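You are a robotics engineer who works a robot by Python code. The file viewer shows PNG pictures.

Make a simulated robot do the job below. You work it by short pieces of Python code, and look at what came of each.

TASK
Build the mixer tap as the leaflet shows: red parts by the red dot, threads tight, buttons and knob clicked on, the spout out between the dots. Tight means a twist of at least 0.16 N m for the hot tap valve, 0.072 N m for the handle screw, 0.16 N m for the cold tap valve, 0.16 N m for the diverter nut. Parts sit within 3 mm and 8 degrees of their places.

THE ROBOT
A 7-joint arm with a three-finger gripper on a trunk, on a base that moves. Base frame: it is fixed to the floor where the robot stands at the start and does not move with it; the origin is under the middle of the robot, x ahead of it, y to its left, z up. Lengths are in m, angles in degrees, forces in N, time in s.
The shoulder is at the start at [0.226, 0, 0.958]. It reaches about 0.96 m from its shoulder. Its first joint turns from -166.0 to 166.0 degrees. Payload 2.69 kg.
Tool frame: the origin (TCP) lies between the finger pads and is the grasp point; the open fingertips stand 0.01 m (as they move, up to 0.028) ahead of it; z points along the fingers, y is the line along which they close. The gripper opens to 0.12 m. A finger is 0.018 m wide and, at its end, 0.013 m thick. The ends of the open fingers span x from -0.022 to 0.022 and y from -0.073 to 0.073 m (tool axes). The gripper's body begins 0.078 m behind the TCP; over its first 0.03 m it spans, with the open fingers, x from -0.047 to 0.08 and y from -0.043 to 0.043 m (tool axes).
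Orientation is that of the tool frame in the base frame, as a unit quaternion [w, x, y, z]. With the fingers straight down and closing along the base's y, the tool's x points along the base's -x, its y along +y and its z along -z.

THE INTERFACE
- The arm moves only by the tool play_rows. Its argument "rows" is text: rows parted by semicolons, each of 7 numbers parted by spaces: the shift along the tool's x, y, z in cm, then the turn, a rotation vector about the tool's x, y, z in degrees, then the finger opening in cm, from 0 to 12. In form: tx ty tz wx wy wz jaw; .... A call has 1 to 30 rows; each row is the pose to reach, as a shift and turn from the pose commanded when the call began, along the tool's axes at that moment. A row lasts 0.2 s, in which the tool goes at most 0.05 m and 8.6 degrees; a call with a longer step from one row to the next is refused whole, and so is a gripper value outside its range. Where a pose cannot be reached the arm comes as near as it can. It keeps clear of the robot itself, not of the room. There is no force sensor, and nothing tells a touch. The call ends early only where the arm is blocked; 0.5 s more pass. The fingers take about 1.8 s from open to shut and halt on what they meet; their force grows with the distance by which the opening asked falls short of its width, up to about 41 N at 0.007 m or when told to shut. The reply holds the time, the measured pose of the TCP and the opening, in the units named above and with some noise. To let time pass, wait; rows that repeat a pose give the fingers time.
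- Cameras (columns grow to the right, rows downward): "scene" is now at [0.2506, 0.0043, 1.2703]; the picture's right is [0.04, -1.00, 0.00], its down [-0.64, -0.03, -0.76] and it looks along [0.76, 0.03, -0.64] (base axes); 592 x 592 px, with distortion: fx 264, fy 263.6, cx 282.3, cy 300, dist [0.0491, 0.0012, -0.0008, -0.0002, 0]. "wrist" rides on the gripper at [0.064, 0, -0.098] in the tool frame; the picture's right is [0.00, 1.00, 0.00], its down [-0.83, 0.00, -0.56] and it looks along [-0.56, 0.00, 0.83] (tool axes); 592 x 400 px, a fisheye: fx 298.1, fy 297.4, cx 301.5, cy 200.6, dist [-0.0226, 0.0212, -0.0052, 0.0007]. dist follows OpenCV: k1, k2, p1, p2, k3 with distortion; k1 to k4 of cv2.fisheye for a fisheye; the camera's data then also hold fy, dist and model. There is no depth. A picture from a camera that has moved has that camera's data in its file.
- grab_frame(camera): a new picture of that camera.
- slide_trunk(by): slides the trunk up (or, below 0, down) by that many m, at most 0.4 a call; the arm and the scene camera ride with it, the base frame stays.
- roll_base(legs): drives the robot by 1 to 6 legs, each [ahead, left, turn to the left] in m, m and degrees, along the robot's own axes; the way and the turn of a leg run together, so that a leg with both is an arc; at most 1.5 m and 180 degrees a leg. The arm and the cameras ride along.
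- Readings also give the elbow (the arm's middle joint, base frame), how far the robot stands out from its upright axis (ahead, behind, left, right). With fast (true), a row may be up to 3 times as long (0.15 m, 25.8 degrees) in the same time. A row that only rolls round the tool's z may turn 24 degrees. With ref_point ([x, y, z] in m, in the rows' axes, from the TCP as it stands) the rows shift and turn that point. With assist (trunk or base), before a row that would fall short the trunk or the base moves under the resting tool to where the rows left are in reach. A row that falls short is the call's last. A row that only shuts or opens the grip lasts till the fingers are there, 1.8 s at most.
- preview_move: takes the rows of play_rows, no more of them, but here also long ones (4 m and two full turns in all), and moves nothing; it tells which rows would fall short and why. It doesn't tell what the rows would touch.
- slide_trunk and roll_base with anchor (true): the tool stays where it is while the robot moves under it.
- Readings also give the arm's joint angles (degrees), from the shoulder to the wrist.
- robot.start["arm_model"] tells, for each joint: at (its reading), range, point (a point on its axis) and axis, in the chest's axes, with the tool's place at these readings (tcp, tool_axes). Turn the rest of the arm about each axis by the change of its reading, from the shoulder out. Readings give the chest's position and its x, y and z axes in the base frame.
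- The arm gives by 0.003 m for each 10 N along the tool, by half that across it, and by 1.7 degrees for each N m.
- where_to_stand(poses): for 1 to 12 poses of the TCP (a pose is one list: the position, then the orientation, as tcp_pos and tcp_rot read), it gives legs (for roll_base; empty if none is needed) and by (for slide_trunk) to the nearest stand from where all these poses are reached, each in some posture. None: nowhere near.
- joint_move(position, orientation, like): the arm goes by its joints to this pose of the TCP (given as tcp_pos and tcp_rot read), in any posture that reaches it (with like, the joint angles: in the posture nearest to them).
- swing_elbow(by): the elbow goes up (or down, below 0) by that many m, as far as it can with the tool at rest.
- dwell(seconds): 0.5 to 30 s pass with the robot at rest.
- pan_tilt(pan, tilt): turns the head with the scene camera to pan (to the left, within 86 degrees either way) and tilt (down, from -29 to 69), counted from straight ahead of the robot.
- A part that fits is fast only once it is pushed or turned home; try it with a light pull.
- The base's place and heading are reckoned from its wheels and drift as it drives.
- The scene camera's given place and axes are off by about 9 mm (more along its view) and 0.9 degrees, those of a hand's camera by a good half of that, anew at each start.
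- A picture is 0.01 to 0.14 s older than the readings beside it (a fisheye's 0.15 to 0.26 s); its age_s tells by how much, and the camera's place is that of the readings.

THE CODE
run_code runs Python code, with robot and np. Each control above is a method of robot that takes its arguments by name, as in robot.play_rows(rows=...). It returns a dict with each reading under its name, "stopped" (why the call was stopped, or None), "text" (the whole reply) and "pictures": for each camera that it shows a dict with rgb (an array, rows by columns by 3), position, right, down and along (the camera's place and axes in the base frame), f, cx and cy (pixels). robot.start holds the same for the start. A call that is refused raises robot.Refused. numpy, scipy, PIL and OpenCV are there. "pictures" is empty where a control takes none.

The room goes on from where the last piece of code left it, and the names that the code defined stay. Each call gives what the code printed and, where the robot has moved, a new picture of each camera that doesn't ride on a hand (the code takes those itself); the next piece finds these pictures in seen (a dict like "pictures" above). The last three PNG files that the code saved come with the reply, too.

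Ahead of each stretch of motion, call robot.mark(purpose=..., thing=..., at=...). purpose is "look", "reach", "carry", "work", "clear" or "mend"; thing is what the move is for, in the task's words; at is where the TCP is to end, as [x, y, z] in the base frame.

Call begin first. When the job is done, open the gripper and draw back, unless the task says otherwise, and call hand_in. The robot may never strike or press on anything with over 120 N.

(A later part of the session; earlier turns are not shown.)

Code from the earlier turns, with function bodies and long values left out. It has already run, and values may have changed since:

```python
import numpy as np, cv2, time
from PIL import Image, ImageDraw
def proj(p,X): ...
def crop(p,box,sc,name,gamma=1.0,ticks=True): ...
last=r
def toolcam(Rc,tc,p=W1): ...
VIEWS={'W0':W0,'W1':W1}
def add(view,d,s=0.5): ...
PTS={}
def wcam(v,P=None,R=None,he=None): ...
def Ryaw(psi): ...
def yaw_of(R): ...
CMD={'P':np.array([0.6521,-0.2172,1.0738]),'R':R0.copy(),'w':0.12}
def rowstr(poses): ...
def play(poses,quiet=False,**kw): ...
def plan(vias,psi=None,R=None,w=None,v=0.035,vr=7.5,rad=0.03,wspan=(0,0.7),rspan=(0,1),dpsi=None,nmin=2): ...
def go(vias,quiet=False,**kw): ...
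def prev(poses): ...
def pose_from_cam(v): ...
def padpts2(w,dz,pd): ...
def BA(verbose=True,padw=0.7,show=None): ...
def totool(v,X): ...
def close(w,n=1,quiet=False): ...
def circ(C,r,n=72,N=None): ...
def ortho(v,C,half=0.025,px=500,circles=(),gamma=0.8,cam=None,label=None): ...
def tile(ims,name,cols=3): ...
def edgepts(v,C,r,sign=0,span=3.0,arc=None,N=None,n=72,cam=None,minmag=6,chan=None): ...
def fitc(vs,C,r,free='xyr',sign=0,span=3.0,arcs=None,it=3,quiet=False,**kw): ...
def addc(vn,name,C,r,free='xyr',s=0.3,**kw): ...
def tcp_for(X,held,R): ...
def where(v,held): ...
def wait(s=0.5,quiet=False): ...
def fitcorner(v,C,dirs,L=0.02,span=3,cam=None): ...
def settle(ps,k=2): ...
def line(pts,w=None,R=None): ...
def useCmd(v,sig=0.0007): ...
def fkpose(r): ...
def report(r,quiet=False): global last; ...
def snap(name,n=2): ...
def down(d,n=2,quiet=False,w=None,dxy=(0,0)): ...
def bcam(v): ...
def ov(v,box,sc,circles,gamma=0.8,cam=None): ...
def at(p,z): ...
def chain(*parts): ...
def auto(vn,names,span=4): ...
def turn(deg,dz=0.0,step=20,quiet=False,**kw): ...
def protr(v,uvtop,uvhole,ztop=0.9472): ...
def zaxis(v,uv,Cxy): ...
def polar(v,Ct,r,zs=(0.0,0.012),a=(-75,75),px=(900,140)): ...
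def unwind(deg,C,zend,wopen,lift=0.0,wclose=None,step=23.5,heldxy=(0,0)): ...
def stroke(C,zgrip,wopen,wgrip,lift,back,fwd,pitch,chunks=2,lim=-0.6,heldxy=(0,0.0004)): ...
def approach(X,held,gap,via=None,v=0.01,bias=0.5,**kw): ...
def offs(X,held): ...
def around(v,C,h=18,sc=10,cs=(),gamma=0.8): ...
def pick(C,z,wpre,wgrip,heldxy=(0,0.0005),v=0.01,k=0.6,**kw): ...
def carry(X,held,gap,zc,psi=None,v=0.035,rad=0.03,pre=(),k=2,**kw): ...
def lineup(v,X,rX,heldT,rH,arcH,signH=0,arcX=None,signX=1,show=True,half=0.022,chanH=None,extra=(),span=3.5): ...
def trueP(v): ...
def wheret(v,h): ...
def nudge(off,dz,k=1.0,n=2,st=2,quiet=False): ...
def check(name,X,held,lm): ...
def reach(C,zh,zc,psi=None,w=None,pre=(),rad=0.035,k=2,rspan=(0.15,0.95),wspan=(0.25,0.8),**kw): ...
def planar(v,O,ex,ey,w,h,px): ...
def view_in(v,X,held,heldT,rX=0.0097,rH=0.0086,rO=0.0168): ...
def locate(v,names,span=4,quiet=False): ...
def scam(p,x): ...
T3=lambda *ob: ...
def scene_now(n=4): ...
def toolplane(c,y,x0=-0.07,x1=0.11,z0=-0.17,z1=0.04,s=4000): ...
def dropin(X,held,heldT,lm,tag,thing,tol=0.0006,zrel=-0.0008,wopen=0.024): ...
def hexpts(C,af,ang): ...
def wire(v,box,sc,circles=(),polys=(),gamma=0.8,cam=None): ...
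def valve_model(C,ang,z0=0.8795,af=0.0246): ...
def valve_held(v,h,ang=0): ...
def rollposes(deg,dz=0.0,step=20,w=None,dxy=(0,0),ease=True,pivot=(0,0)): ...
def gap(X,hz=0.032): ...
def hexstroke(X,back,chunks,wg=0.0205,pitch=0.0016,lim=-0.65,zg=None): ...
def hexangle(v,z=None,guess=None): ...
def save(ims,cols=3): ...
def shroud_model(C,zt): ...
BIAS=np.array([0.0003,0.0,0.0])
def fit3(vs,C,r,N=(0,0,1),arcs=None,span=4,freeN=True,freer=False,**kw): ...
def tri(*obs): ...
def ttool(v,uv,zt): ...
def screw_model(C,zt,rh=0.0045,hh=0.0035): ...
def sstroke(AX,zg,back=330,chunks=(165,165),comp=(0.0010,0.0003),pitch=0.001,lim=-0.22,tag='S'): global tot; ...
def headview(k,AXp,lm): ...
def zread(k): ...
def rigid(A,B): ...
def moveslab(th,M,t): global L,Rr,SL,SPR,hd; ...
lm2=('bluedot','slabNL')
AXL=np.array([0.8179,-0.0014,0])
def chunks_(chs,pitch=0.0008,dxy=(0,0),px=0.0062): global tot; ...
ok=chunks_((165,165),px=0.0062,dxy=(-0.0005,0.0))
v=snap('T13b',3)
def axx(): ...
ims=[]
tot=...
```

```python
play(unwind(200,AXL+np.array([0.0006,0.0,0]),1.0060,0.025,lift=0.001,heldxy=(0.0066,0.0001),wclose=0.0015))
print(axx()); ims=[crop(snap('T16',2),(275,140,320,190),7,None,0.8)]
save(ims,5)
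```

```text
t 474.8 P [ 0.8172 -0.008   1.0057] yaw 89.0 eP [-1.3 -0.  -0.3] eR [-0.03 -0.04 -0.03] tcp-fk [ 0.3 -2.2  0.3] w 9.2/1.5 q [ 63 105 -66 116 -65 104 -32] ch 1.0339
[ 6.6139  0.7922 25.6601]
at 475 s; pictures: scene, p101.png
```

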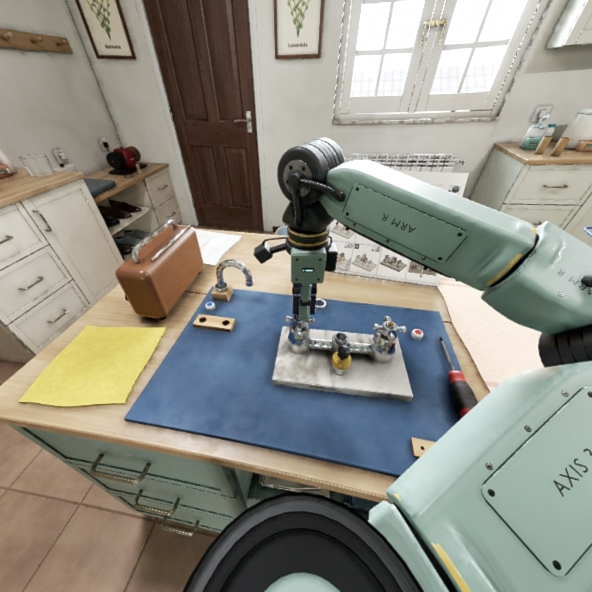

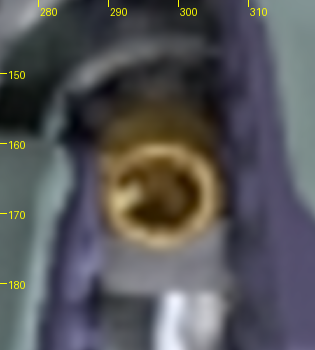

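```python
def faredge(v):
    a=v['rgb'][150:186,293:302].mean(1); ch=(a[:,0]-a[:,2])/(a[:,0]+a[:,2]+20); y=np.arange(150,186); th_=0.5*np.median(ch[10:20])
    i=np.where(ch>th_)[0].max(); return y[i]+(ch[i]-th_)/(ch[i]-ch[min(i+1,35)]+1e-9)
print([round(faredge(VIEWS[k]),1) for k in ['T14a','T15_0','T15_1','T15_2','T15_3','T16','S13','S14b','S15b','S16b','S19','S20a']])
f0=faredge(VIEWS['T16']); ims=[]
for i,d in enumerate((45,25,25,25,25,25,25)):
    r=turn(d,0,step=12.5,pivot=(0.0064,0.0001),dxy=(-0.0003,0) if i==0 else (0,0)); tot+=d
    v=snap('T17_%d'%i,2); f=faredge(v); a=axx(); print('   total',tot,'axis in tool',a.round(1),'edge %.1f'%(f-f0))
    ims.append(crop(v,(275,140,320,190),6,None,0.8))
    if r['width']<0.0087 or abs(f-f0)>1.2 or r['eR'][2]<-0.35: break
save(ims,7)
```

```text
[np.float64(173.3), np.float64(172.8), np.float64(173.3), np.float64(168.9), np.float64(168.9), np.float64(173.4), np.float64(175.2), np.float64(174.8), np.float64(174.9), np.float64(173.9), np.float64(175.5), np.float64(172.5)]
t 476.2 P [ 0.813  -0.0065  1.0055] yaw 133.9 eP [-0.7 -0.4 -0.5] eR [-0.03  0.3  -0.08] tcp-fk [-0.4 -0.3 -0.3] w 9.0/1.5 q [ 66 113 -70 116 -61  96  10] ch 1.0339
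   total 1517 axis in tool [ 7.  -0.1 25.6] edge 1.0
t 477.1 P [ 0.8107 -0.0033  1.0059] yaw 159.1 eP [-1.5  0.5 -0.1] eR [-0.01  0.33  0.09] tcp-fk [ 0.1 -2.1  0.8] w 9.0/1.5 q [ 66 113 -70 117 -60  96  35] ch 1.0324
   total 1542 axis in tool [ 7.3  0.8 26. ] edge -0.5
t 478.2 P [ 0.8105 -0.0014  1.0051] yaw -175.8 eP [-1.4 -0.4 -0.9] eR [-0.19 -0.03  0.21] tcp-fk [-0.2 -0.3  1.3] w 9.0/1.5 q [ 66 113 -70 117 -61  97  61] ch 1.0338
   total 1567 axis in tool [ 7.4 -0.6 25.1] edge -0.4
t 479.1 P [0.8113 0.0016 1.0055] yaw -151.2 eP [-1.4  0.1 -0.5] eR [-0.16 -0.01 -0.22] tcp-fk [ 0.3 -0.5  2. ] w 9.0/1.5 q [ 66 114 -70 116 -60  96  85] ch 1.0327
   total 1592 axis in tool [ 7.3 -0.6 25.5] edge -4.3
at 479 s; pictures: scene, p102.png
```

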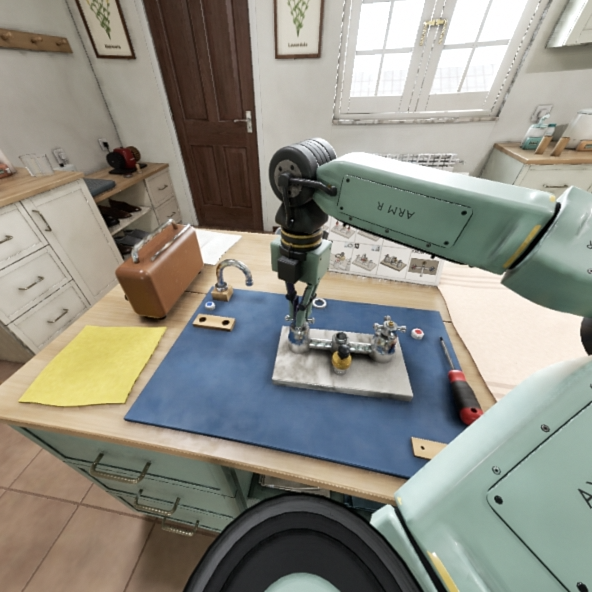

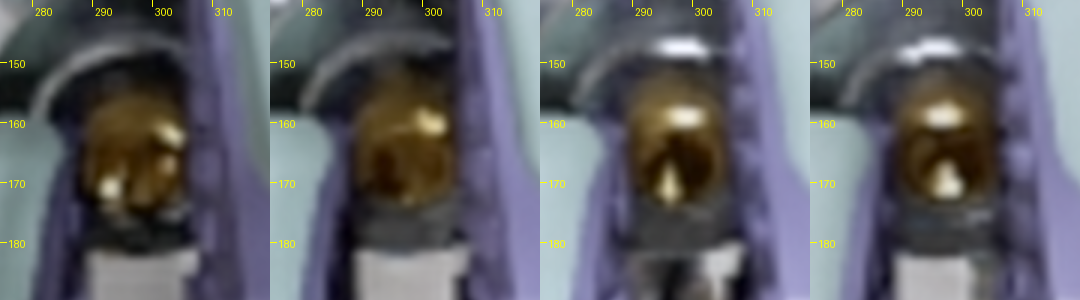

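```python
ims=[]
for i,d in enumerate((20,20,20,20)):
    r=turn(d,0,step=10,pivot=(0.0064,0.0001)); tot+=d
    v=snap('T18_%d'%i,2); a=axx(); print('   total',tot,'axis in tool',a.round(1))
    ims.append(crop(v,(275,140,320,190),6,None,0.8))
    if abs(r['width']-0.009)>0.00025 or a[0]<5.4 or a[0]>8.2 or r['eR'][2]<-0.35: break
wait(0.5); v=snap('T18',4); ims.append(crop(v,(275,140,320,190),6,None,0.8))
save(ims,7)
```

```text
t 480.1 P [0.8123 0.0036 1.0055] yaw -131.0 eP [-1.7  0.3 -0.5] eR [-0.19  0.12 -0.05] tcp-fk [ 0.8 -0.8  1.7] w 9.1/1.5 q [ 65 114 -71 116 -60  95 106] ch 1.0335
   total 1612 axis in tool [ 7.4 -1.  25.5]
t 481.1 P [0.8147 0.004  1.0056] yaw -111.1 eP [-1.3 -0.4 -0.4] eR [ 0.14  0.01 -0.09] tcp-fk [-0.1 -1.3  0.7] w 8.7/1.5 q [ 65 113 -70 116 -61  96 126] ch 1.0333
   total 1632 axis in tool [ 6.2 -1.  25.6]
t 481.6 P [0.8146 0.0046 1.0057] yaw -111.1 eP [-1.4  0.1 -0.3] eR [ 0.17 -0.03 -0.1 ] tcp-fk [-0.  -1.9  0.6] w 8.7/1.5 q [ 65 113 -70 116 -61  96 126] ch 1.0331
at 482 s; pictures: scene, p103.png
```

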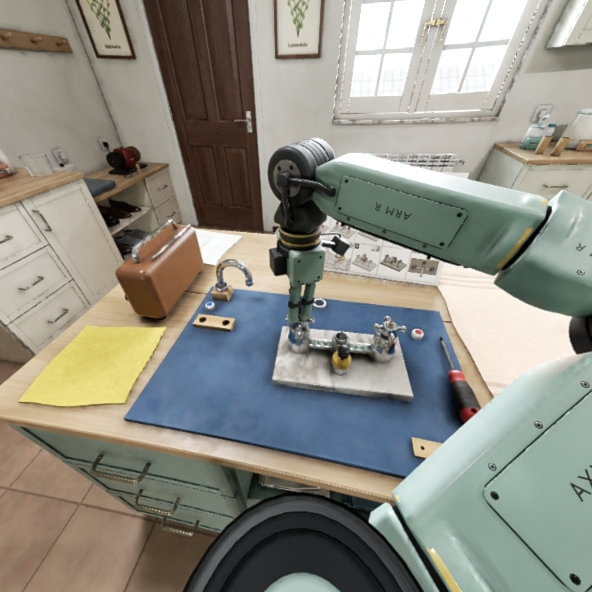

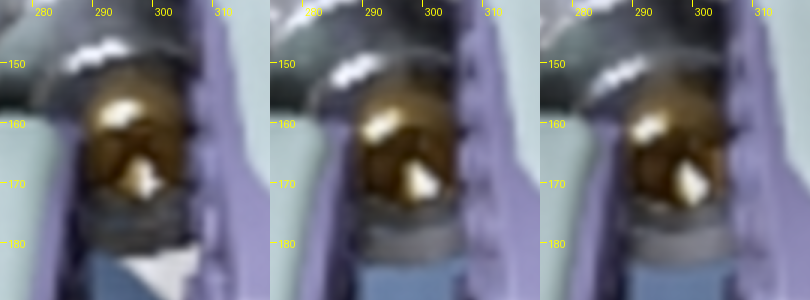

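```python
dx=CMD['R']@np.array([-0.0007,0,0])
r=turn(18,0,step=6,pivot=(0.0064,0.0001),dxy=dx[:2]); tot+=18; print(axx())
wait(0.5); v=snap('T19',4)
save([crop(VIEWS['T18'],(270,135,325,195),9,None,0.8),crop(v,(270,135,325,195),9,None,0.8)],2)
```

```text
t 482.7 P [0.817  0.005  1.0042] yaw -93.0 eP [-0.7 -0.4 -1.8] eR [ 0.2   0.01 -0.03] tcp-fk [ 0.4 -0.3  3. ] w 8.7/1.5 q [ 64 113 -70 116 -61  96 144] ch 1.0316
[ 6.4678 -0.4383 24.2374]
t 483.2 P [0.8167 0.0053 1.0042] yaw -92.9 eP [-1.  -0.2 -1.8] eR [ 0.12 -0.05  0.06] tcp-fk [ 0.7 -0.6  3. ] w 8.7/1.5 q [ 64 113 -70 116 -61  96 144] ch 1.0316
at 483 s; pictures: scene, p104.png
```

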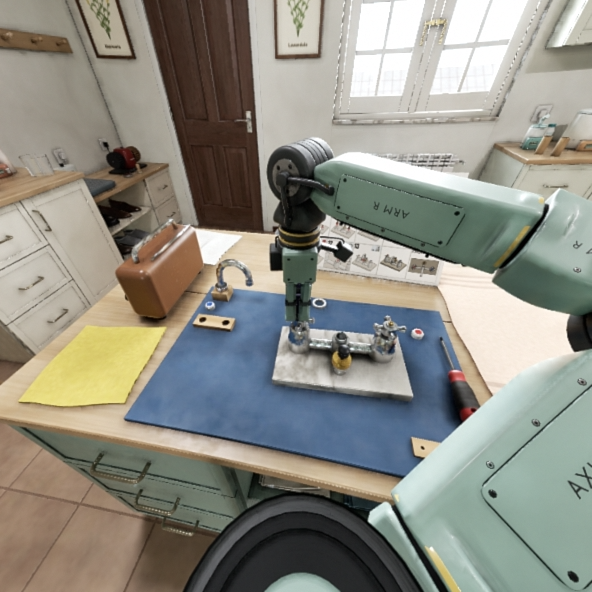

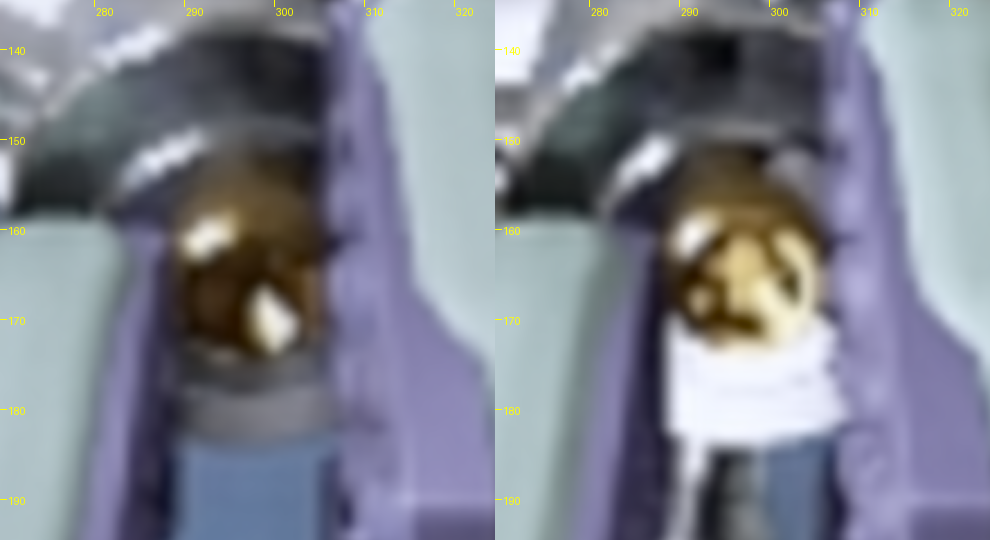

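```python
r=turn(21,0,step=7,pivot=(0.0064,0.0001)); tot+=21; print(axx(),tot)
wait(0.5); v=snap('T20',6)
def recess(k,g=1.6):
    v=VIEWS[k]; c=wcam(v,np.zeros(3),np.eye(3)); a=np.linspace(0.006,-0.006,360)
    X=np.stack([0.0064+a[:,None]+0*a[None,:],-a[None,:]+0*a[:,None],np.full((360,360),0.0262)],-1).reshape(-1,3); uv=proj(c,X).reshape(360,360,2).astype(np.float32)
    o=cv2.remap(np.float32(v['rgb']),uv[...,0],uv[...,1],cv2.INTER_LANCZOS4); im=Image.fromarray((255*(np.clip(o,0,255)/255)**g).astype(np.uint8)); ImageDraw.Draw(im).text((5,5),k,fill='red'); return im
save([recess(k) for k in ['T8','T11b','T12b','T13b','T15_4','T19','T20']],4)
```

```text
t 484.4 P [0.8194 0.0051 1.0053] yaw -72.1 eP [-0.6 -0.  -0.7] eR [ 0.02  0.08 -0.12] tcp-fk [ 0.7 -0.4  0.5] w 8.7/1.5 q [ 65 117 -72 115 -59  93 163] ch 1.0323
[ 6.6109 -0.5828 25.343 ] 1671
t 484.9 P [0.8195 0.005  1.0056] yaw -72.0 eP [-0.5 -0.1 -0.4] eR [ 0.2   0.   -0.04] tcp-fk [ 0.6 -0.3  0.1] w 8.7/1.5 q [ 65 117 -72 115 -59  93 163] ch 1.0323
at 485 s; pictures: scene, p105.png
```

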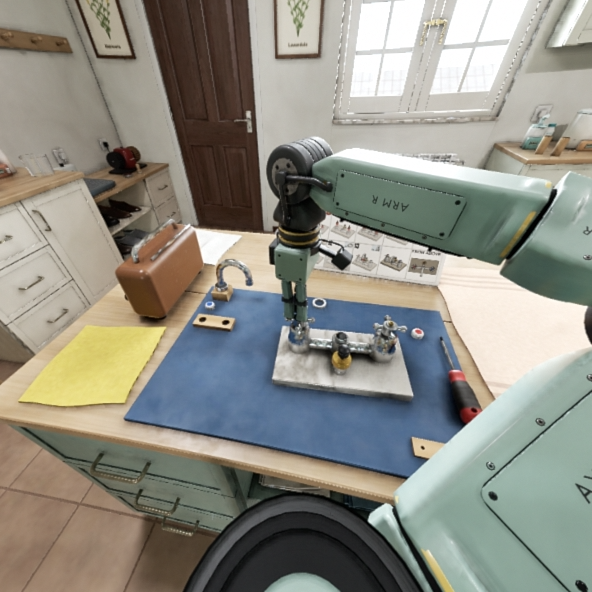

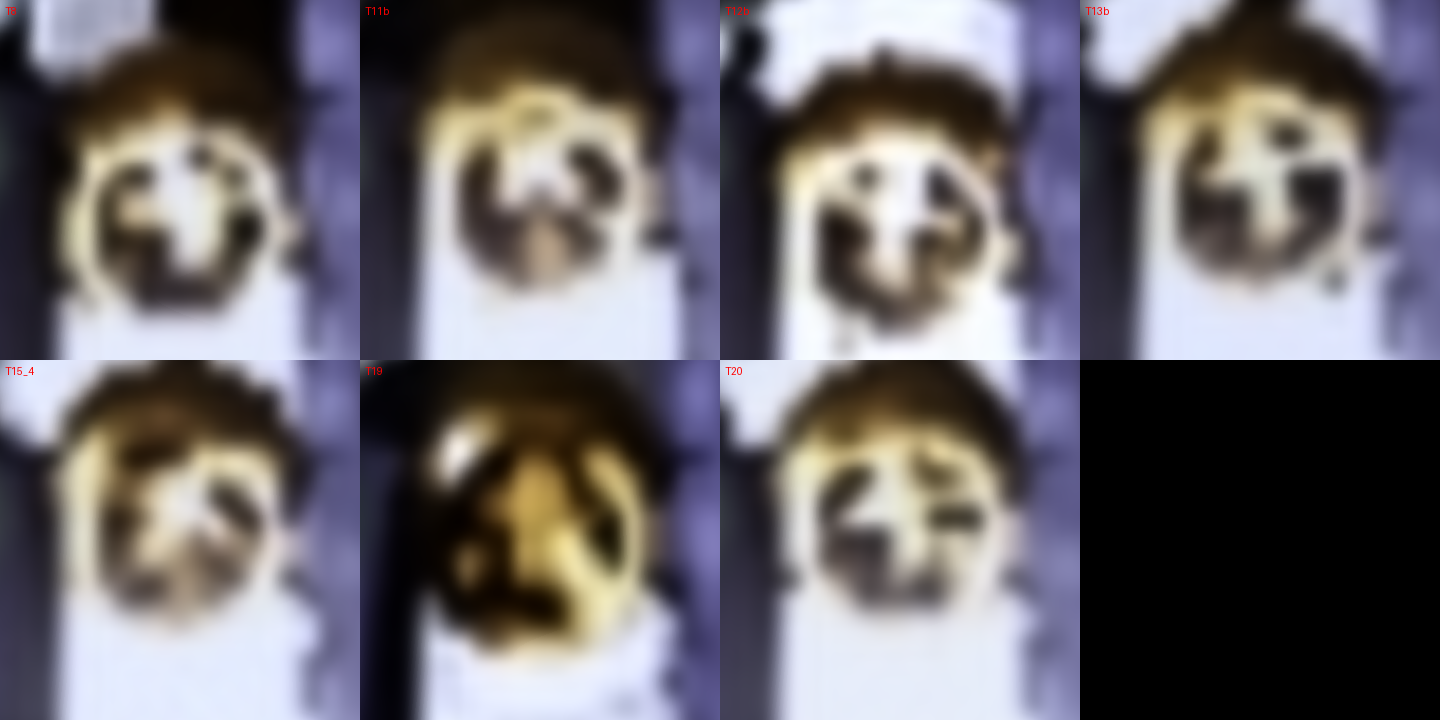

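```python
save([crop(VIEWS[k],(220,70,380,230),4,None,0.8) for k in ['T8','T13b','T20']],3)
save([headview(k,AXL,('bluedot','slabNL')) for k in ['T8','T11b','T12b','T13b','T20']],5)
```

```text
T8 [0.8195 0.0042 1.0075] yaw true-cmd 0.06
T11b [0.8197 0.0048 1.0068] yaw true-cmd -0.08
T12b [0.8192 0.0035 1.006 ] yaw true-cmd 0.21
T13b [0.8196 0.0046 1.006 ] yaw true-cmd 0.35
T20 [0.8196 0.0052 1.0056] yaw true-cmd -0.02
at 485 s; pictures: p106.png, p107.png
```

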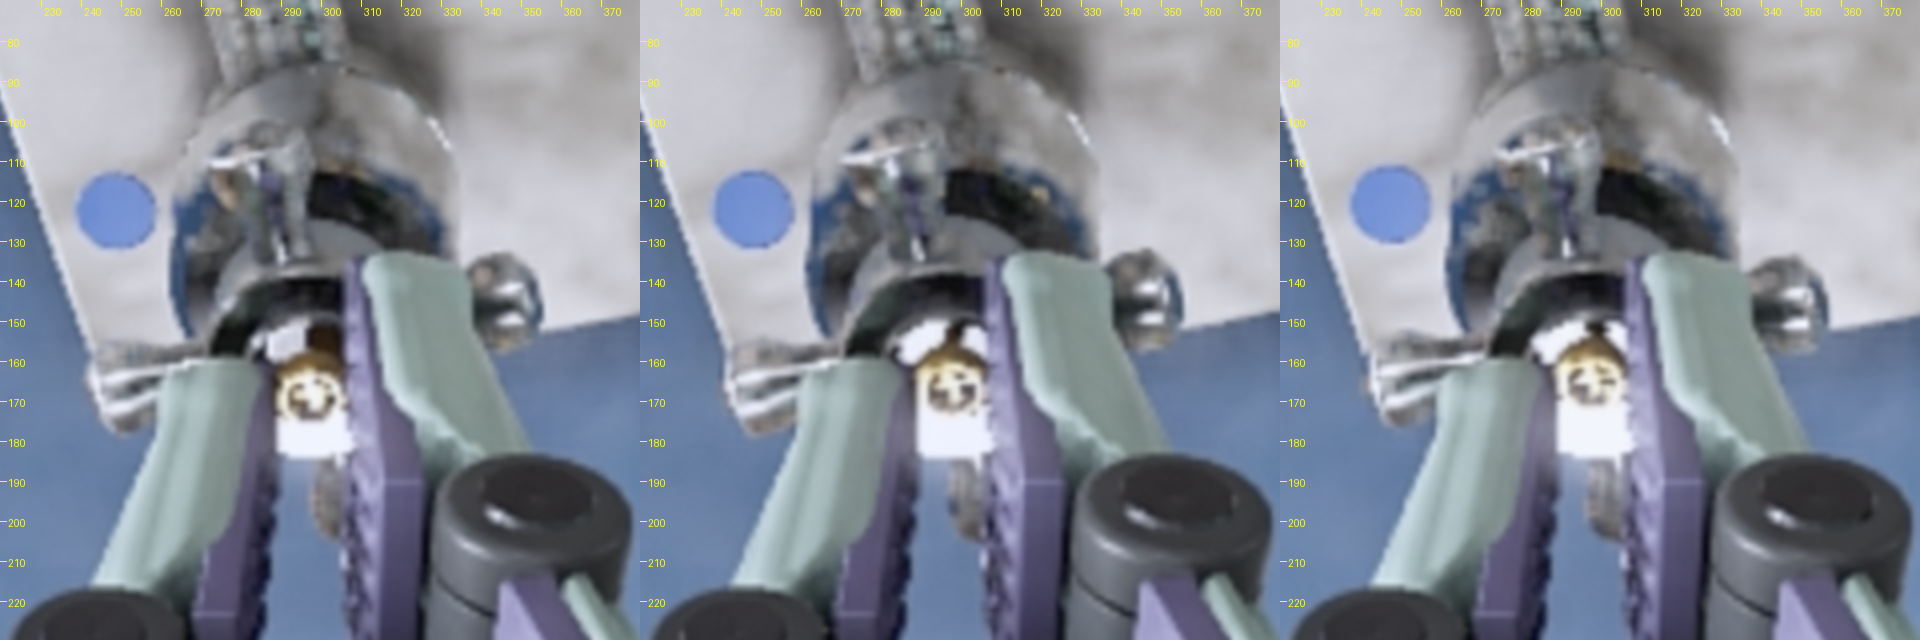

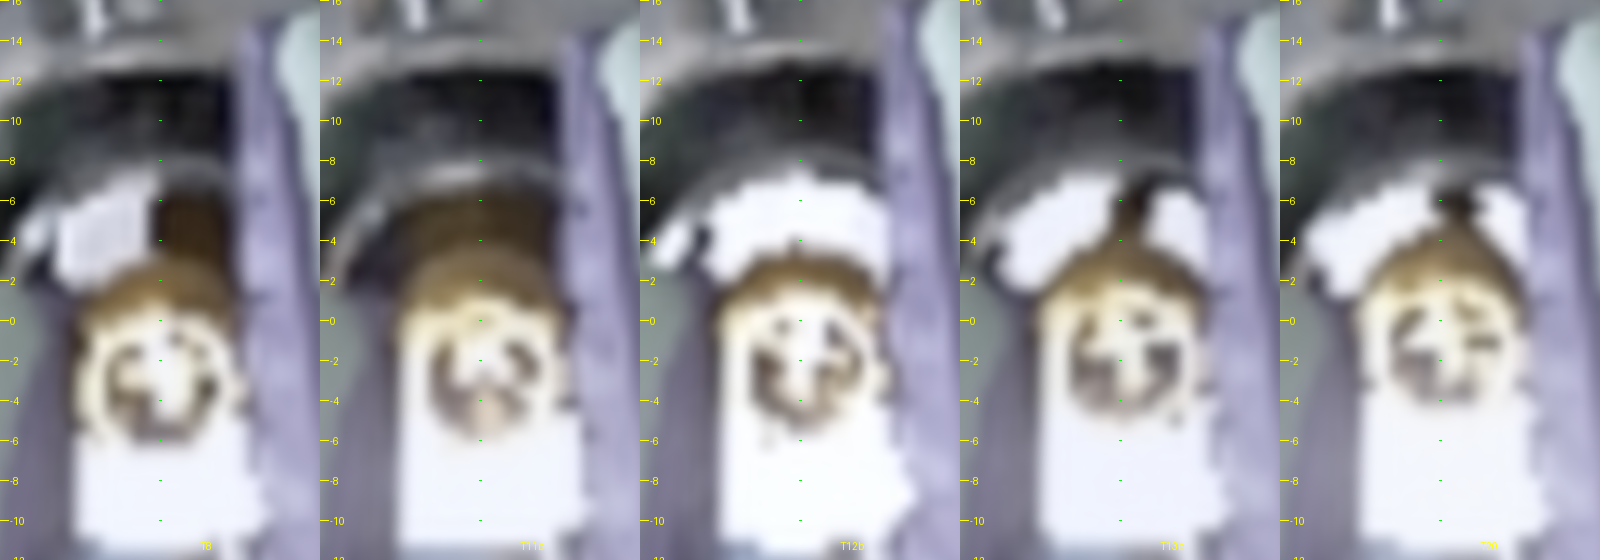

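```python
ps=line([CMD['P']],w=0.017)+rollposes(-135,0.0003,step=16,w=0.017,pivot=(0.0064,0.0001))
Pe=at(AXL+[0.0006,0,0]-ps[-1][1]@np.array([0.0066,0.0001,0]),1.0062); D_=Pe-ps[-1][0]; print(D_*1000)
n=len(ps); ps=[(p+D_*k/(n-1),R_,w) for k,(p,R_,w) in enumerate(ps)]; ps.append((ps[-1][0],ps[-1][1],0.0015))
play(ps); w0=last['width']; a0=axx(); print(a0); ims=[crop(snap('T21',2),(275,140,320,190),6,None,0.8)]
for i,d in enumerate((22,22,22,23,23,23)):
    r=turn(d,0,step=11.5,pivot=(0.0064,0.0001)); tot+=d
    v=snap('T21_%d'%i,2); a=axx(); print('   total',tot,'axis in tool',a.round(1))
    ims.append(crop(v,(275,140,320,190),6,None,0.8))
    if r['width']<0.0085 or a[0]<5.6 or a[0]>8.6 or r['eR'][2]<-0.35: break
save(ims,7)
```

```text
[ 0.3692 -0.5443 -0.1   ]
t 488.7 P [ 0.8113 -0.0041  1.0068] yaw 153.1 eP [-1.3  0.2  0.6] eR [-0.16  0.2   0.14] tcp-fk [ 0.2 -1.2 -1.2] w 8.7/1.5 q [ 63 106 -66 117 -64 103  33] ch 1.0338
[ 7.0163  0.5316 26.8413]
t 489.7 P [ 0.8115 -0.0017  1.0063] yaw 174.9 eP [-0.4  0.3  0.1] eR [-0.24  0.07 -0.13] tcp-fk [-0.5 -1.   0.3] w 8.7/1.5 q [ 64 110 -68 117 -62  99  53] ch 1.0337
   total 1693 axis in tool [ 6.4  0.2 26.3]
t 490.7 P [0.8126 0.0004 1.006 ] yaw -163.0 eP [ 0.4 -0.1 -0.2] eR [ 0.13  0.6  -0.03] tcp-fk [ 0.1 -0.6  0.3] w 8.4/1.5 q [ 66 113 -69 117 -61  96  74] ch 1.0316
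   total 1715 axis in tool [ 5.3  0.2 26.1]
at 491 s; pictures: scene, p108.png
```

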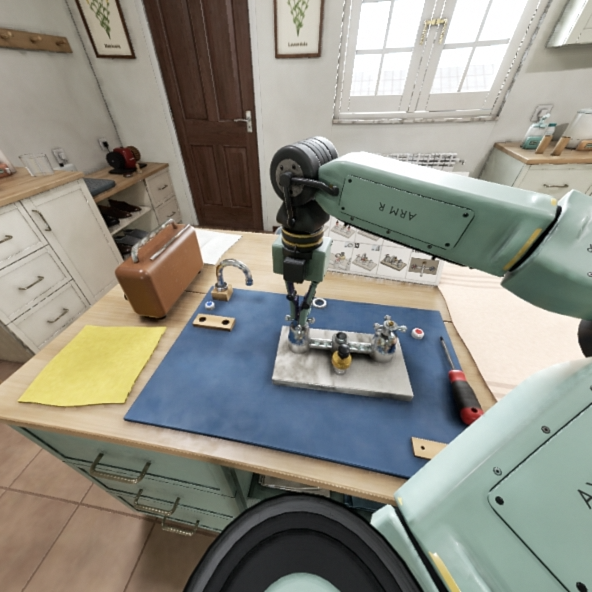

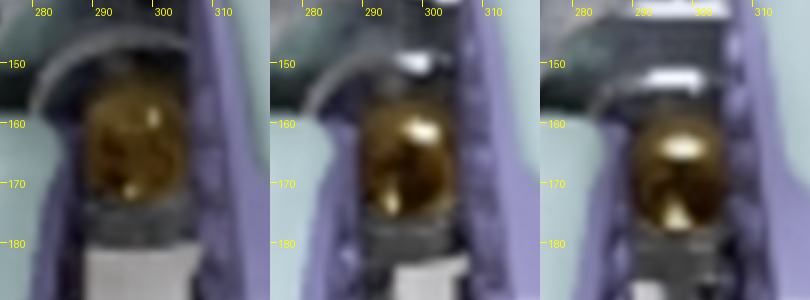

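```python
BB=PTS['bluebtn'].copy()
robot.mark(purpose='reach',thing='blue button',at=[0.9555,0.235,0.900])
p0=CMD['P'].copy()
play(line([p0],w=0.02)+line([p0+[0,0,0.004],p0+[0.001,0.002,0.011]],w=0.034))
ps=plan([p0+[0.01,0.02,0.03],at(BB,1.02)+[-0.02,-0.01,0],at(BB,0.96),at(BB,0.928)-BIAS],dpsi=-197,rad=0.06,rspan=(0,0.93))
print(len(ps)); print(np.array([np.r_[p[0],yaw_of(p[1])] for p in ps]).round(3))
```

```text
t 492.2 P [0.8125 0.0039 1.0166] yaw -163.0 eP [-0.7  1.4 -0.6] eR [-0.05  0.21 -0.04] tcp-fk [-0.1 -1.3  0.2] w 34.1/34.0 q [ 65 114 -69 115 -59  97  74] ch 1.0317
30
[[   0.814    0.004    1.018 -164.198]
 [   0.816    0.007    1.022 -167.793]
 [   0.819    0.014    1.026 -173.785]
 [   0.825    0.025    1.03   178.337]
 [   0.831    0.036    1.032  170.313]
 [   0.837    0.047    1.033  162.289]
 [   0.844    0.059    1.033  154.265]
 [   0.85     0.07     1.032  146.242]
 [   0.856    0.082    1.031  138.218]
 [   0.862    0.093    1.03   130.194]
 [   0.869    0.104    1.03   122.17 ]
 [   0.875    0.116    1.029  114.146]
 [   0.881    0.127    1.028  106.123]
 [   0.888    0.138    1.027   98.099]
 [   0.894    0.15     1.026   90.075]
 [   0.9      0.161    1.025   82.051]
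 [   0.906    0.172    1.024   74.027]
 [   0.913    0.184    1.023   66.004]
 [   0.919    0.195    1.021   57.98 ]
 [   0.926    0.205    1.017   49.956]
 [   0.932    0.215    1.012   41.932]
 [   0.939    0.224    1.004   33.909]
 [   0.944    0.229    0.994   25.885]
 [   0.948    0.231    0.982   17.861]
 [   0.951    0.233    0.969   10.078]
 [   0.954    0.234    0.957    4.326]
 [   0.955    0.235    0.944    0.971]
 [   0.955    0.235    0.935    0.   ]
 [   0.955    0.235    0.93     0.   ]
 [   0.955    0.235    0.928    0.   ]]
at 492 s; pictures: scene
```

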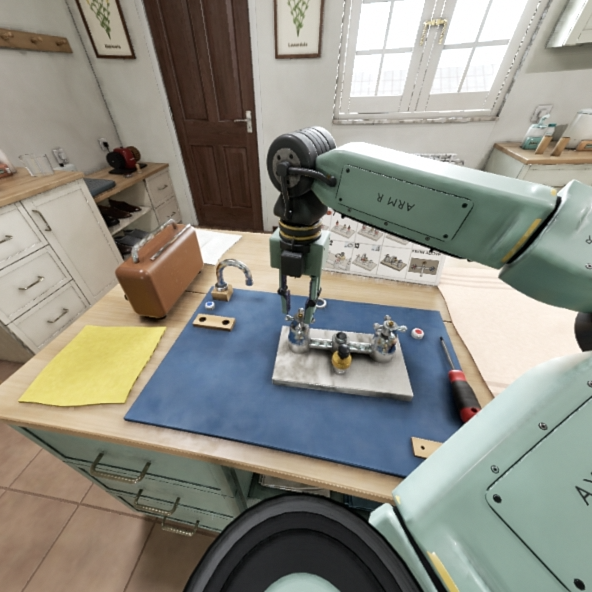

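```python
play(ps); wait(0.5)
v=snap('U1',4)
Cb,rb=fitc([v],BB,0.007,'xyr',chan=[1,0,-1],sign=1,span=5)
save([ov(v,(0,0,592,400),1.5,[]),ov(v,(260,110,340,200),6.6,[(Cb,rb),(Cb,0.011,'cyan'),(at(Cb,0.8677),0.011,'red')],1.0)],2)
```

```text
t 498.5 P [0.9535 0.2349 0.9281] yaw -0.1 eP [-1.7 -0.1  0.1] eR [-0.11 -0.02 -0.14] tcp-fk [ 0.1 -2.4  0.5] w 34.1/34.0 q [  18  100  -81   82  -82  100 -115] ch 1.0329
t 499.0 P [0.9535 0.2349 0.9281] yaw -0.0 eP [-1.7 -0.1  0.1] eR [-0.11 -0.02 -0.04] tcp-fk [ 0.1 -2.1  0.5] w 34.1/34.0 q [  18  100  -81   82  -82  100 -115] ch 1.0329
fit C [0.9568 0.2343 0.8797] r 7.29 n 72 med px 0.16
at 499 s; pictures: scene, p109.png
```

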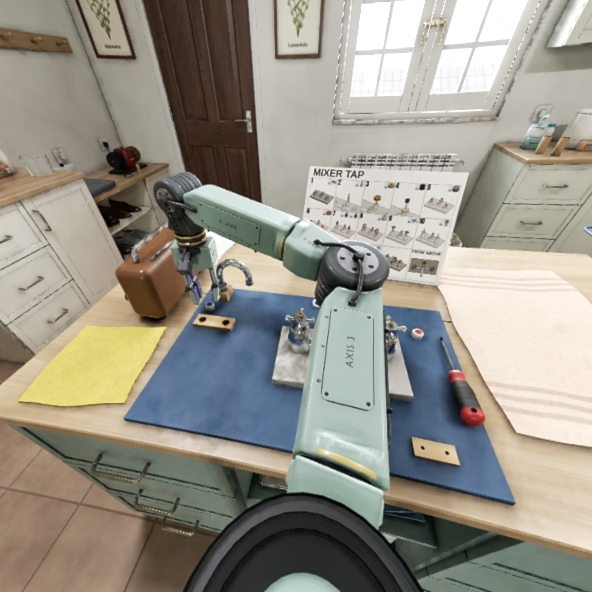

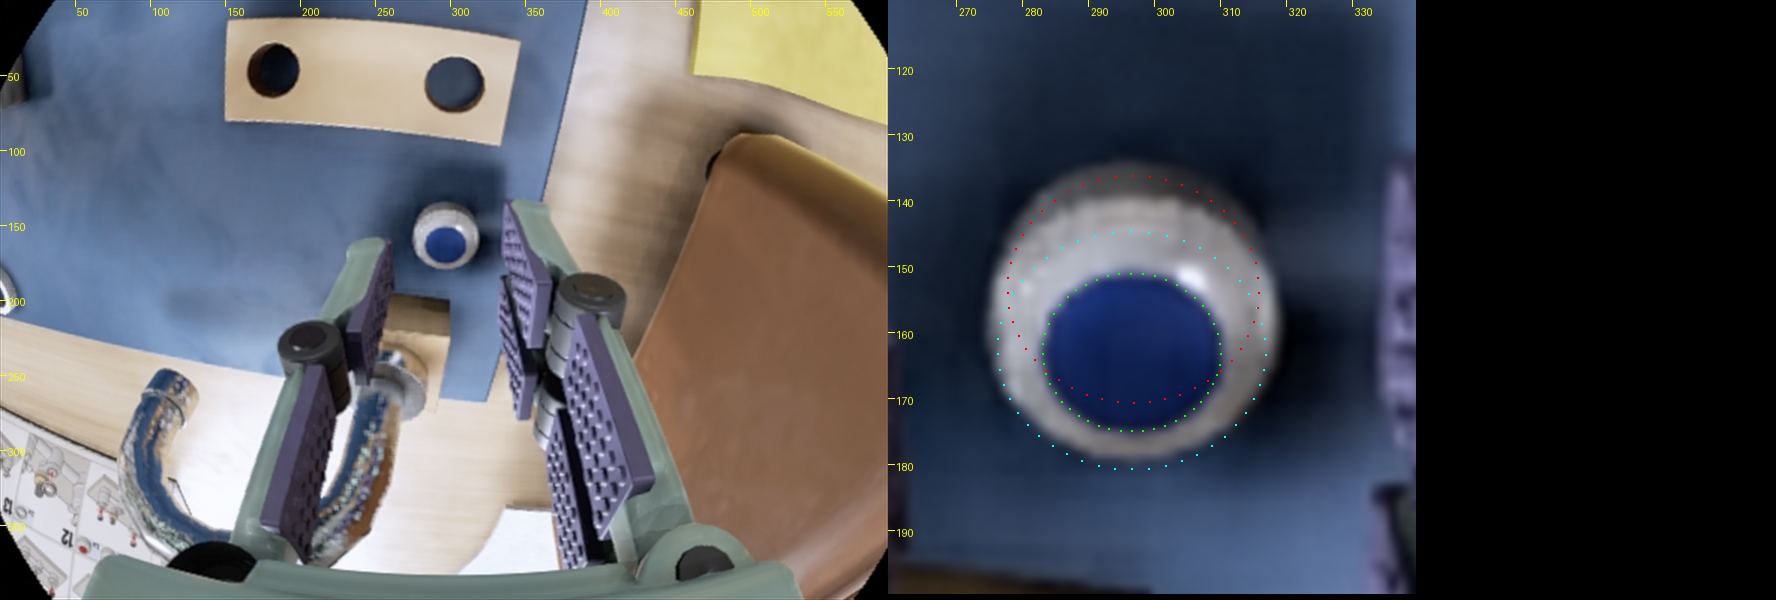

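```python
C=np.array([0.9565,0.2343,0.88])
r=pick(C,0.9003,0.033,0.016,heldxy=(0,0.0004),k=0.6,v=0.012)
v=snap('U2',4)
Cb,rb=fitc([v],at(last['P'],0.8797),0.0073,'xyr',chan=[1,0,-1],sign=1,span=5); print(totool(v,Cb)*1000)
Cl,rl=fitc([v],at(Cb,0.8677),0.0122,'xy',span=3,arcs=[[(120,240)]]); print(totool(v,Cl)*1000)
save([ov(v,(255,135,345,225),9,[(Cb,rb),(at(Cb,0.8677),0.0122,'red')],1.0,cam=wcam(v))],1)
```

```text
t 501.2 P [0.9572 0.2333 0.9014] yaw -0.0 eP [-0.3 -0.7  1.2] eR [ 0.05  0.06 -0.02] tcp-fk [-0.7 -0.1  1. ] w 23.6/16.0 q [  18   98  -83   82  -83   98 -115] ch 1.0329
fit C [0.9568 0.2335 0.8797] r 7.35 n 72 med px 0.13
[ 0.3736  0.2722 21.7101]
fit C [0.9565 0.2336 0.8677] r 12.20 n 23 med px 0.13
[ 0.6117  0.3276 33.7103]
at 501 s; pictures: scene, p110.png
```

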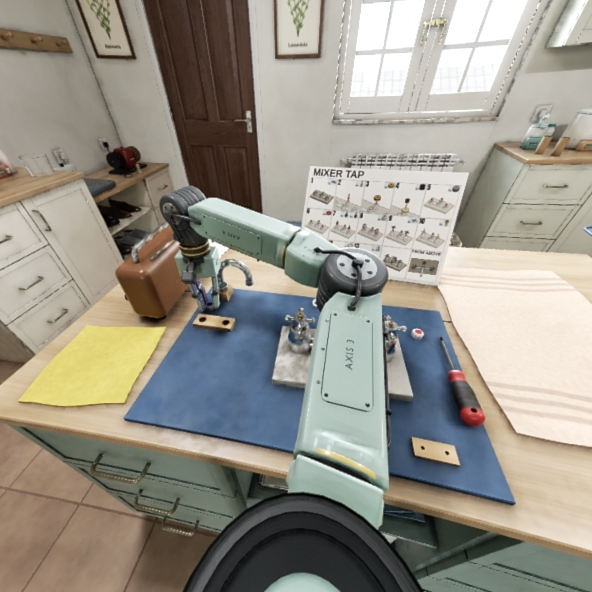

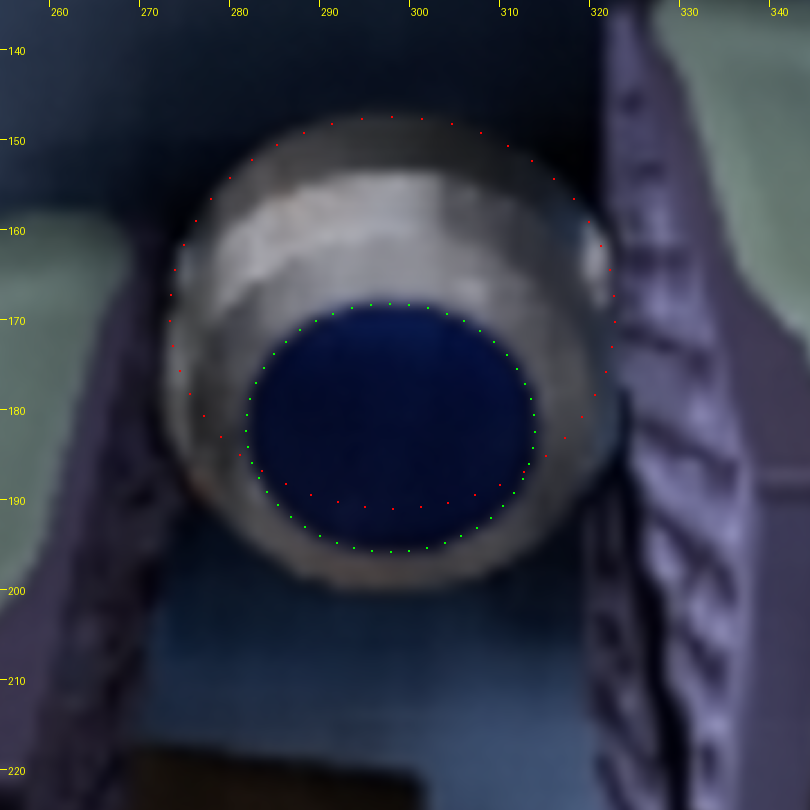

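```python
held=np.array([0.0003,0.0003,0.0333])
HL=np.array([0.8182,-0.0009,0.9762])
robot.mark(purpose='carry',thing='blue button',at=[0.8185,-0.001,1.006])
P=tcp_for(HL+[0,0,0.0055],held,Ryaw(5))-BIAS
p0=CMD['P'].copy()
ps=settle(plan([p0+[-0.004,0,0.05],p0+[-0.04,-0.04,0.125],at(P,1.035),P],psi=5,rad=0.06,v=0.033),2)
print(np.array([p[0] for p in ps]).round(3)[::2])
play(ps)
v=snap('U3',4); locate(v,('slabNL','portC','reddot','slabFR'))
print((wheret(v,held)-HL)*1000,'true-cmd',(trueP(v)[0]-CMD['P'])*1000)
Cb,rb=fitc([v],where(v,np.array([0.0004,0.0003,0.0217])),0.0073,'xyr',chan=[1,0,-1],sign=1,span=5); print(totool(v,Cb)*1000)
save([ov(v,(0,0,592,400),1.5,[(PTS['reddot'],0.008),(PTS['bluedot'],0.008),(PTS['portC'],0.0104)]),ov(v,(250,110,350,210),6,[(HL,0.0077,'cyan'),(at(HL,0.9727),0.013)],0.8)],2)
```

```text
[[ 0.957  0.234  0.904]
 [ 0.954  0.232  0.93 ]
 [ 0.939  0.218  0.979]
 [ 0.911  0.179  1.02 ]
 [ 0.881  0.123  1.029]
 [ 0.852  0.066  1.032]
 [ 0.828  0.018  1.031]
 [ 0.818 -0.001  1.018]
 [ 0.818 -0.001  1.015]]
t 504.9 P [ 0.8164 -0.0008  1.0167] yaw 5.0 eP [-1.7  0.4  1.7] eR [-0.18  0.09  0.01] tcp-fk [-0.  -0.6 -0.7] w 23.2/16.0 q [  62  107  -66  114  -64  104 -116] ch 1.0327
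U3 pic pose [ 0.8166 -0.0009  1.0159] dv [ 0.17 -0.02 -0.78] [-0.02 -0.02 -0.05] res [-0.1  5.2  0.4 -0.4 -1.6 -0.   0.7  0.1]
[-1.8948  0.4726  6.4226] true-cmd [-1.5607  0.3729  0.9212]
fit C [ 0.8161 -0.0004  0.995 ] r 7.35 n 72 med px 0.19
[ 0.3127  0.3046 21.6999]
at 505 s; pictures: scene, p111.png
```

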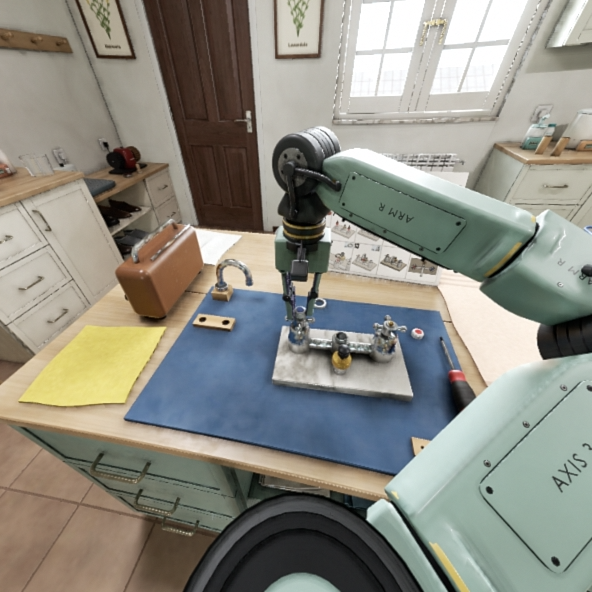

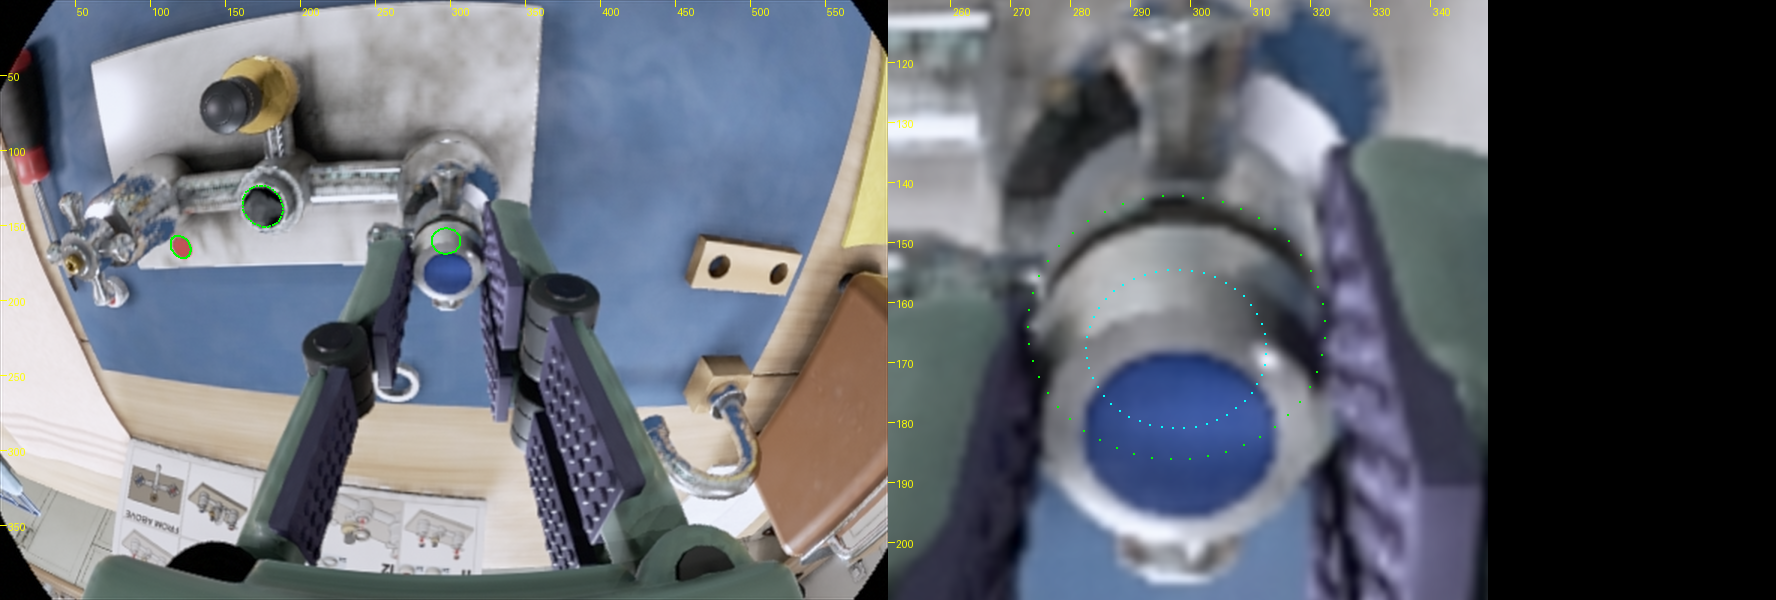

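```python
lmB=('portC','reddot','slabFR','slabNR')
nudge((-0.0013,0.0004),-0.004,n=2,st=2)
v,o=check('U4',HL,held,lmB)
save([ov(v,(260,120,340,210),8,[(HL,0.0077,'cyan'),(at(HL,0.9727),0.013)],0.8)],1)
```

```text
t 505.8 P [ 0.8185 -0.0013  1.012 ] yaw 5.0 eP [-1.   0.3  1. ] eR [-0.09  0.08  0.04] tcp-fk [ 0.7 -1.6  1. ] w 23.2/16.0 q [  62  107  -66  115  -64  104 -116] ch 1.0327
U4 offset [-0.21  0.81  2.48] true-cmd [-1.16  1.18  0.97]
at 506 s; pictures: scene, p112.png
```

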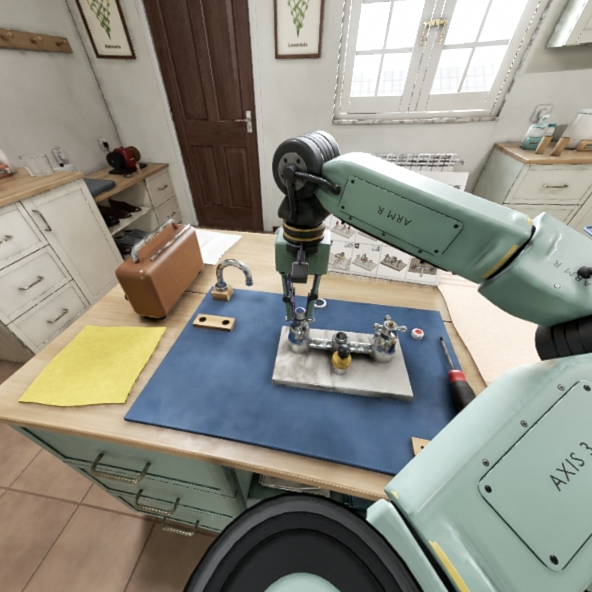

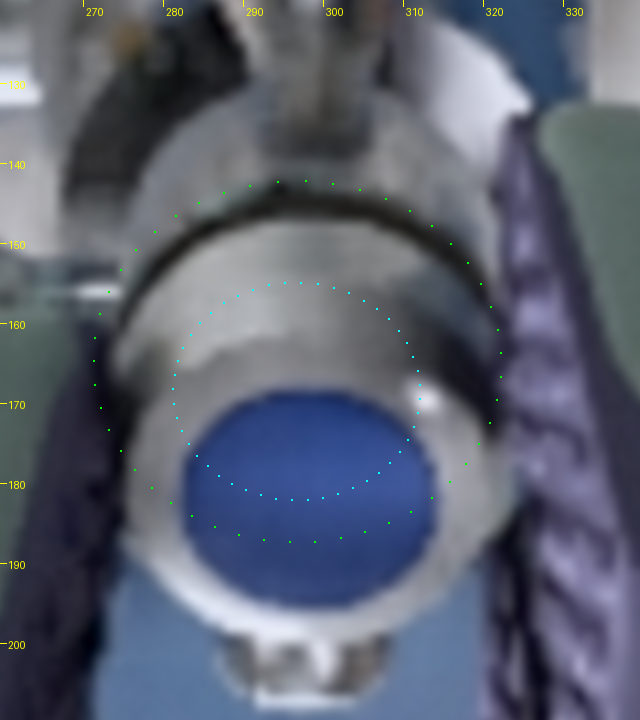

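```python
play(settle(line([CMD['P']+[0,-0.0001,-0.002],CMD['P']+[0,-0.0002,-0.004],CMD['P']+[0,-0.0002,-0.0055]]),2))
v,o=check('U5',HL,held,lmB)
Cb,rb=fitc([v],where(v,np.array([0.0004,0.0003,0.0217])),0.0073,'xyr',chan=[1,0,-1],sign=1,span=5); print(totool(v,Cb)*1000)
save([ov(v,(260,120,340,210),8,[(at(HL,0.9727),0.013)],0.8)],1)
```

```text
t 506.9 P [ 0.8182 -0.002   1.0076] yaw 5.0 eP [-1.3 -0.2  2.1] eR [0.14 0.04 0.03] tcp-fk [-0.4 -0.8  0.4] w 23.2/16.0 q [  62  106  -66  115  -65  103 -116] ch 1.0328
U5 offset [-0.23  0.35 -1.25] true-cmd [-1.19  1.04  2.75]
fit C [ 0.8179 -0.0018  0.9859] r 7.34 n 72 med px 0.16
[ 0.2921  0.2966 21.6999]
at 507 s; pictures: scene, p113.png
```

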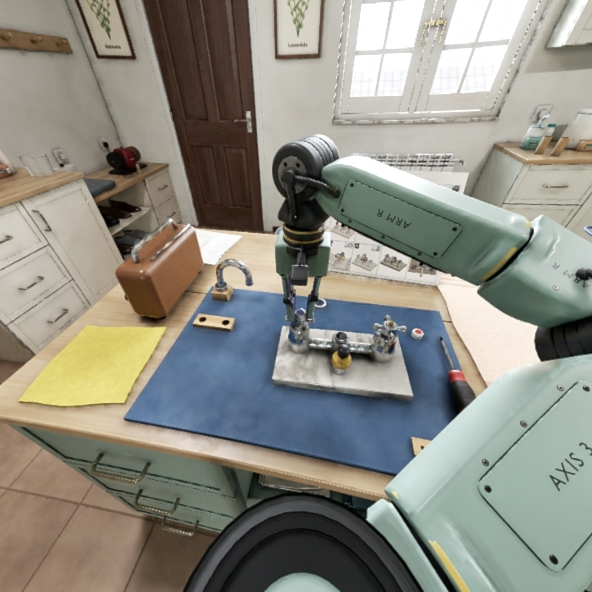

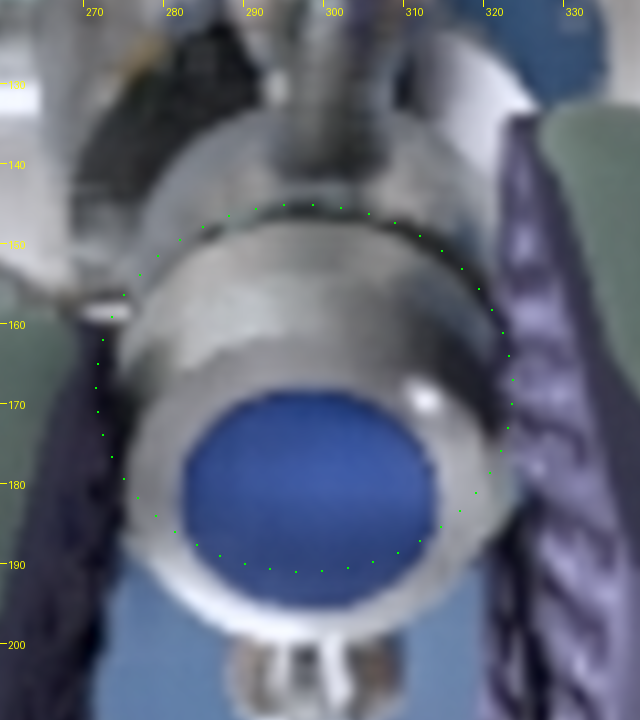

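```python
robot.mark(purpose='work',thing='blue button',at=[0.8185,-0.001,1.005])
ims=[]
for i in range(3):
    play(settle(line([CMD['P']+[0,0.0001,-0.0017],CMD['P']+[0,0.0002,-0.0034]]),2))
    v,o=check('U6%d'%i,HL,held,lmB)
    Cb,rb=fitc([v],where(v,np.array([0.0004,0.0003,0.0217])),0.0073,'xyr',chan=[1,0,-1],sign=1,span=5,quiet=True); print('   in hand',totool(v,Cb)*1000)
    ims.append(ov(v,(260,120,340,210),6,[(at(HL,0.9727),0.013)],0.8))
    if (trueP(v)[0]-CMD['P'])[2]>0.0075: break
save(ims,3)
```

```text
t 507.8 P [ 0.8187 -0.0024  1.0081] yaw 5.2 eP [-0.8 -0.8  6. ] eR [ 0.13 -0.26  0.16] tcp-fk [-1.1 -0.4 -0.1] w 23.2/16.0 q [  62  106  -66  115  -65  103 -116] ch 1.0330
U60 offset [-0.31  0.22 -0.99] true-cmd [-1.44  0.72  6.42]
   in hand [ 0.2528  0.2953 21.7007]
t 508.7 P [ 0.8192 -0.0022  1.007 ] yaw 5.1 eP [-0.3 -0.7  8.3] eR [-0.09 -0.28  0.08] tcp-fk [-1.6 -0.7  0.9] w 23.2/16.0 q [  62  106  -66  115  -65  103 -116] ch 1.0325
U61 offset [ 0.03 -0.47 -2.14] true-cmd [-1.13 -0.26  8.66]
   in hand [ 0.198   0.3364 21.701 ]
at 509 s; pictures: scene, p114.png
```

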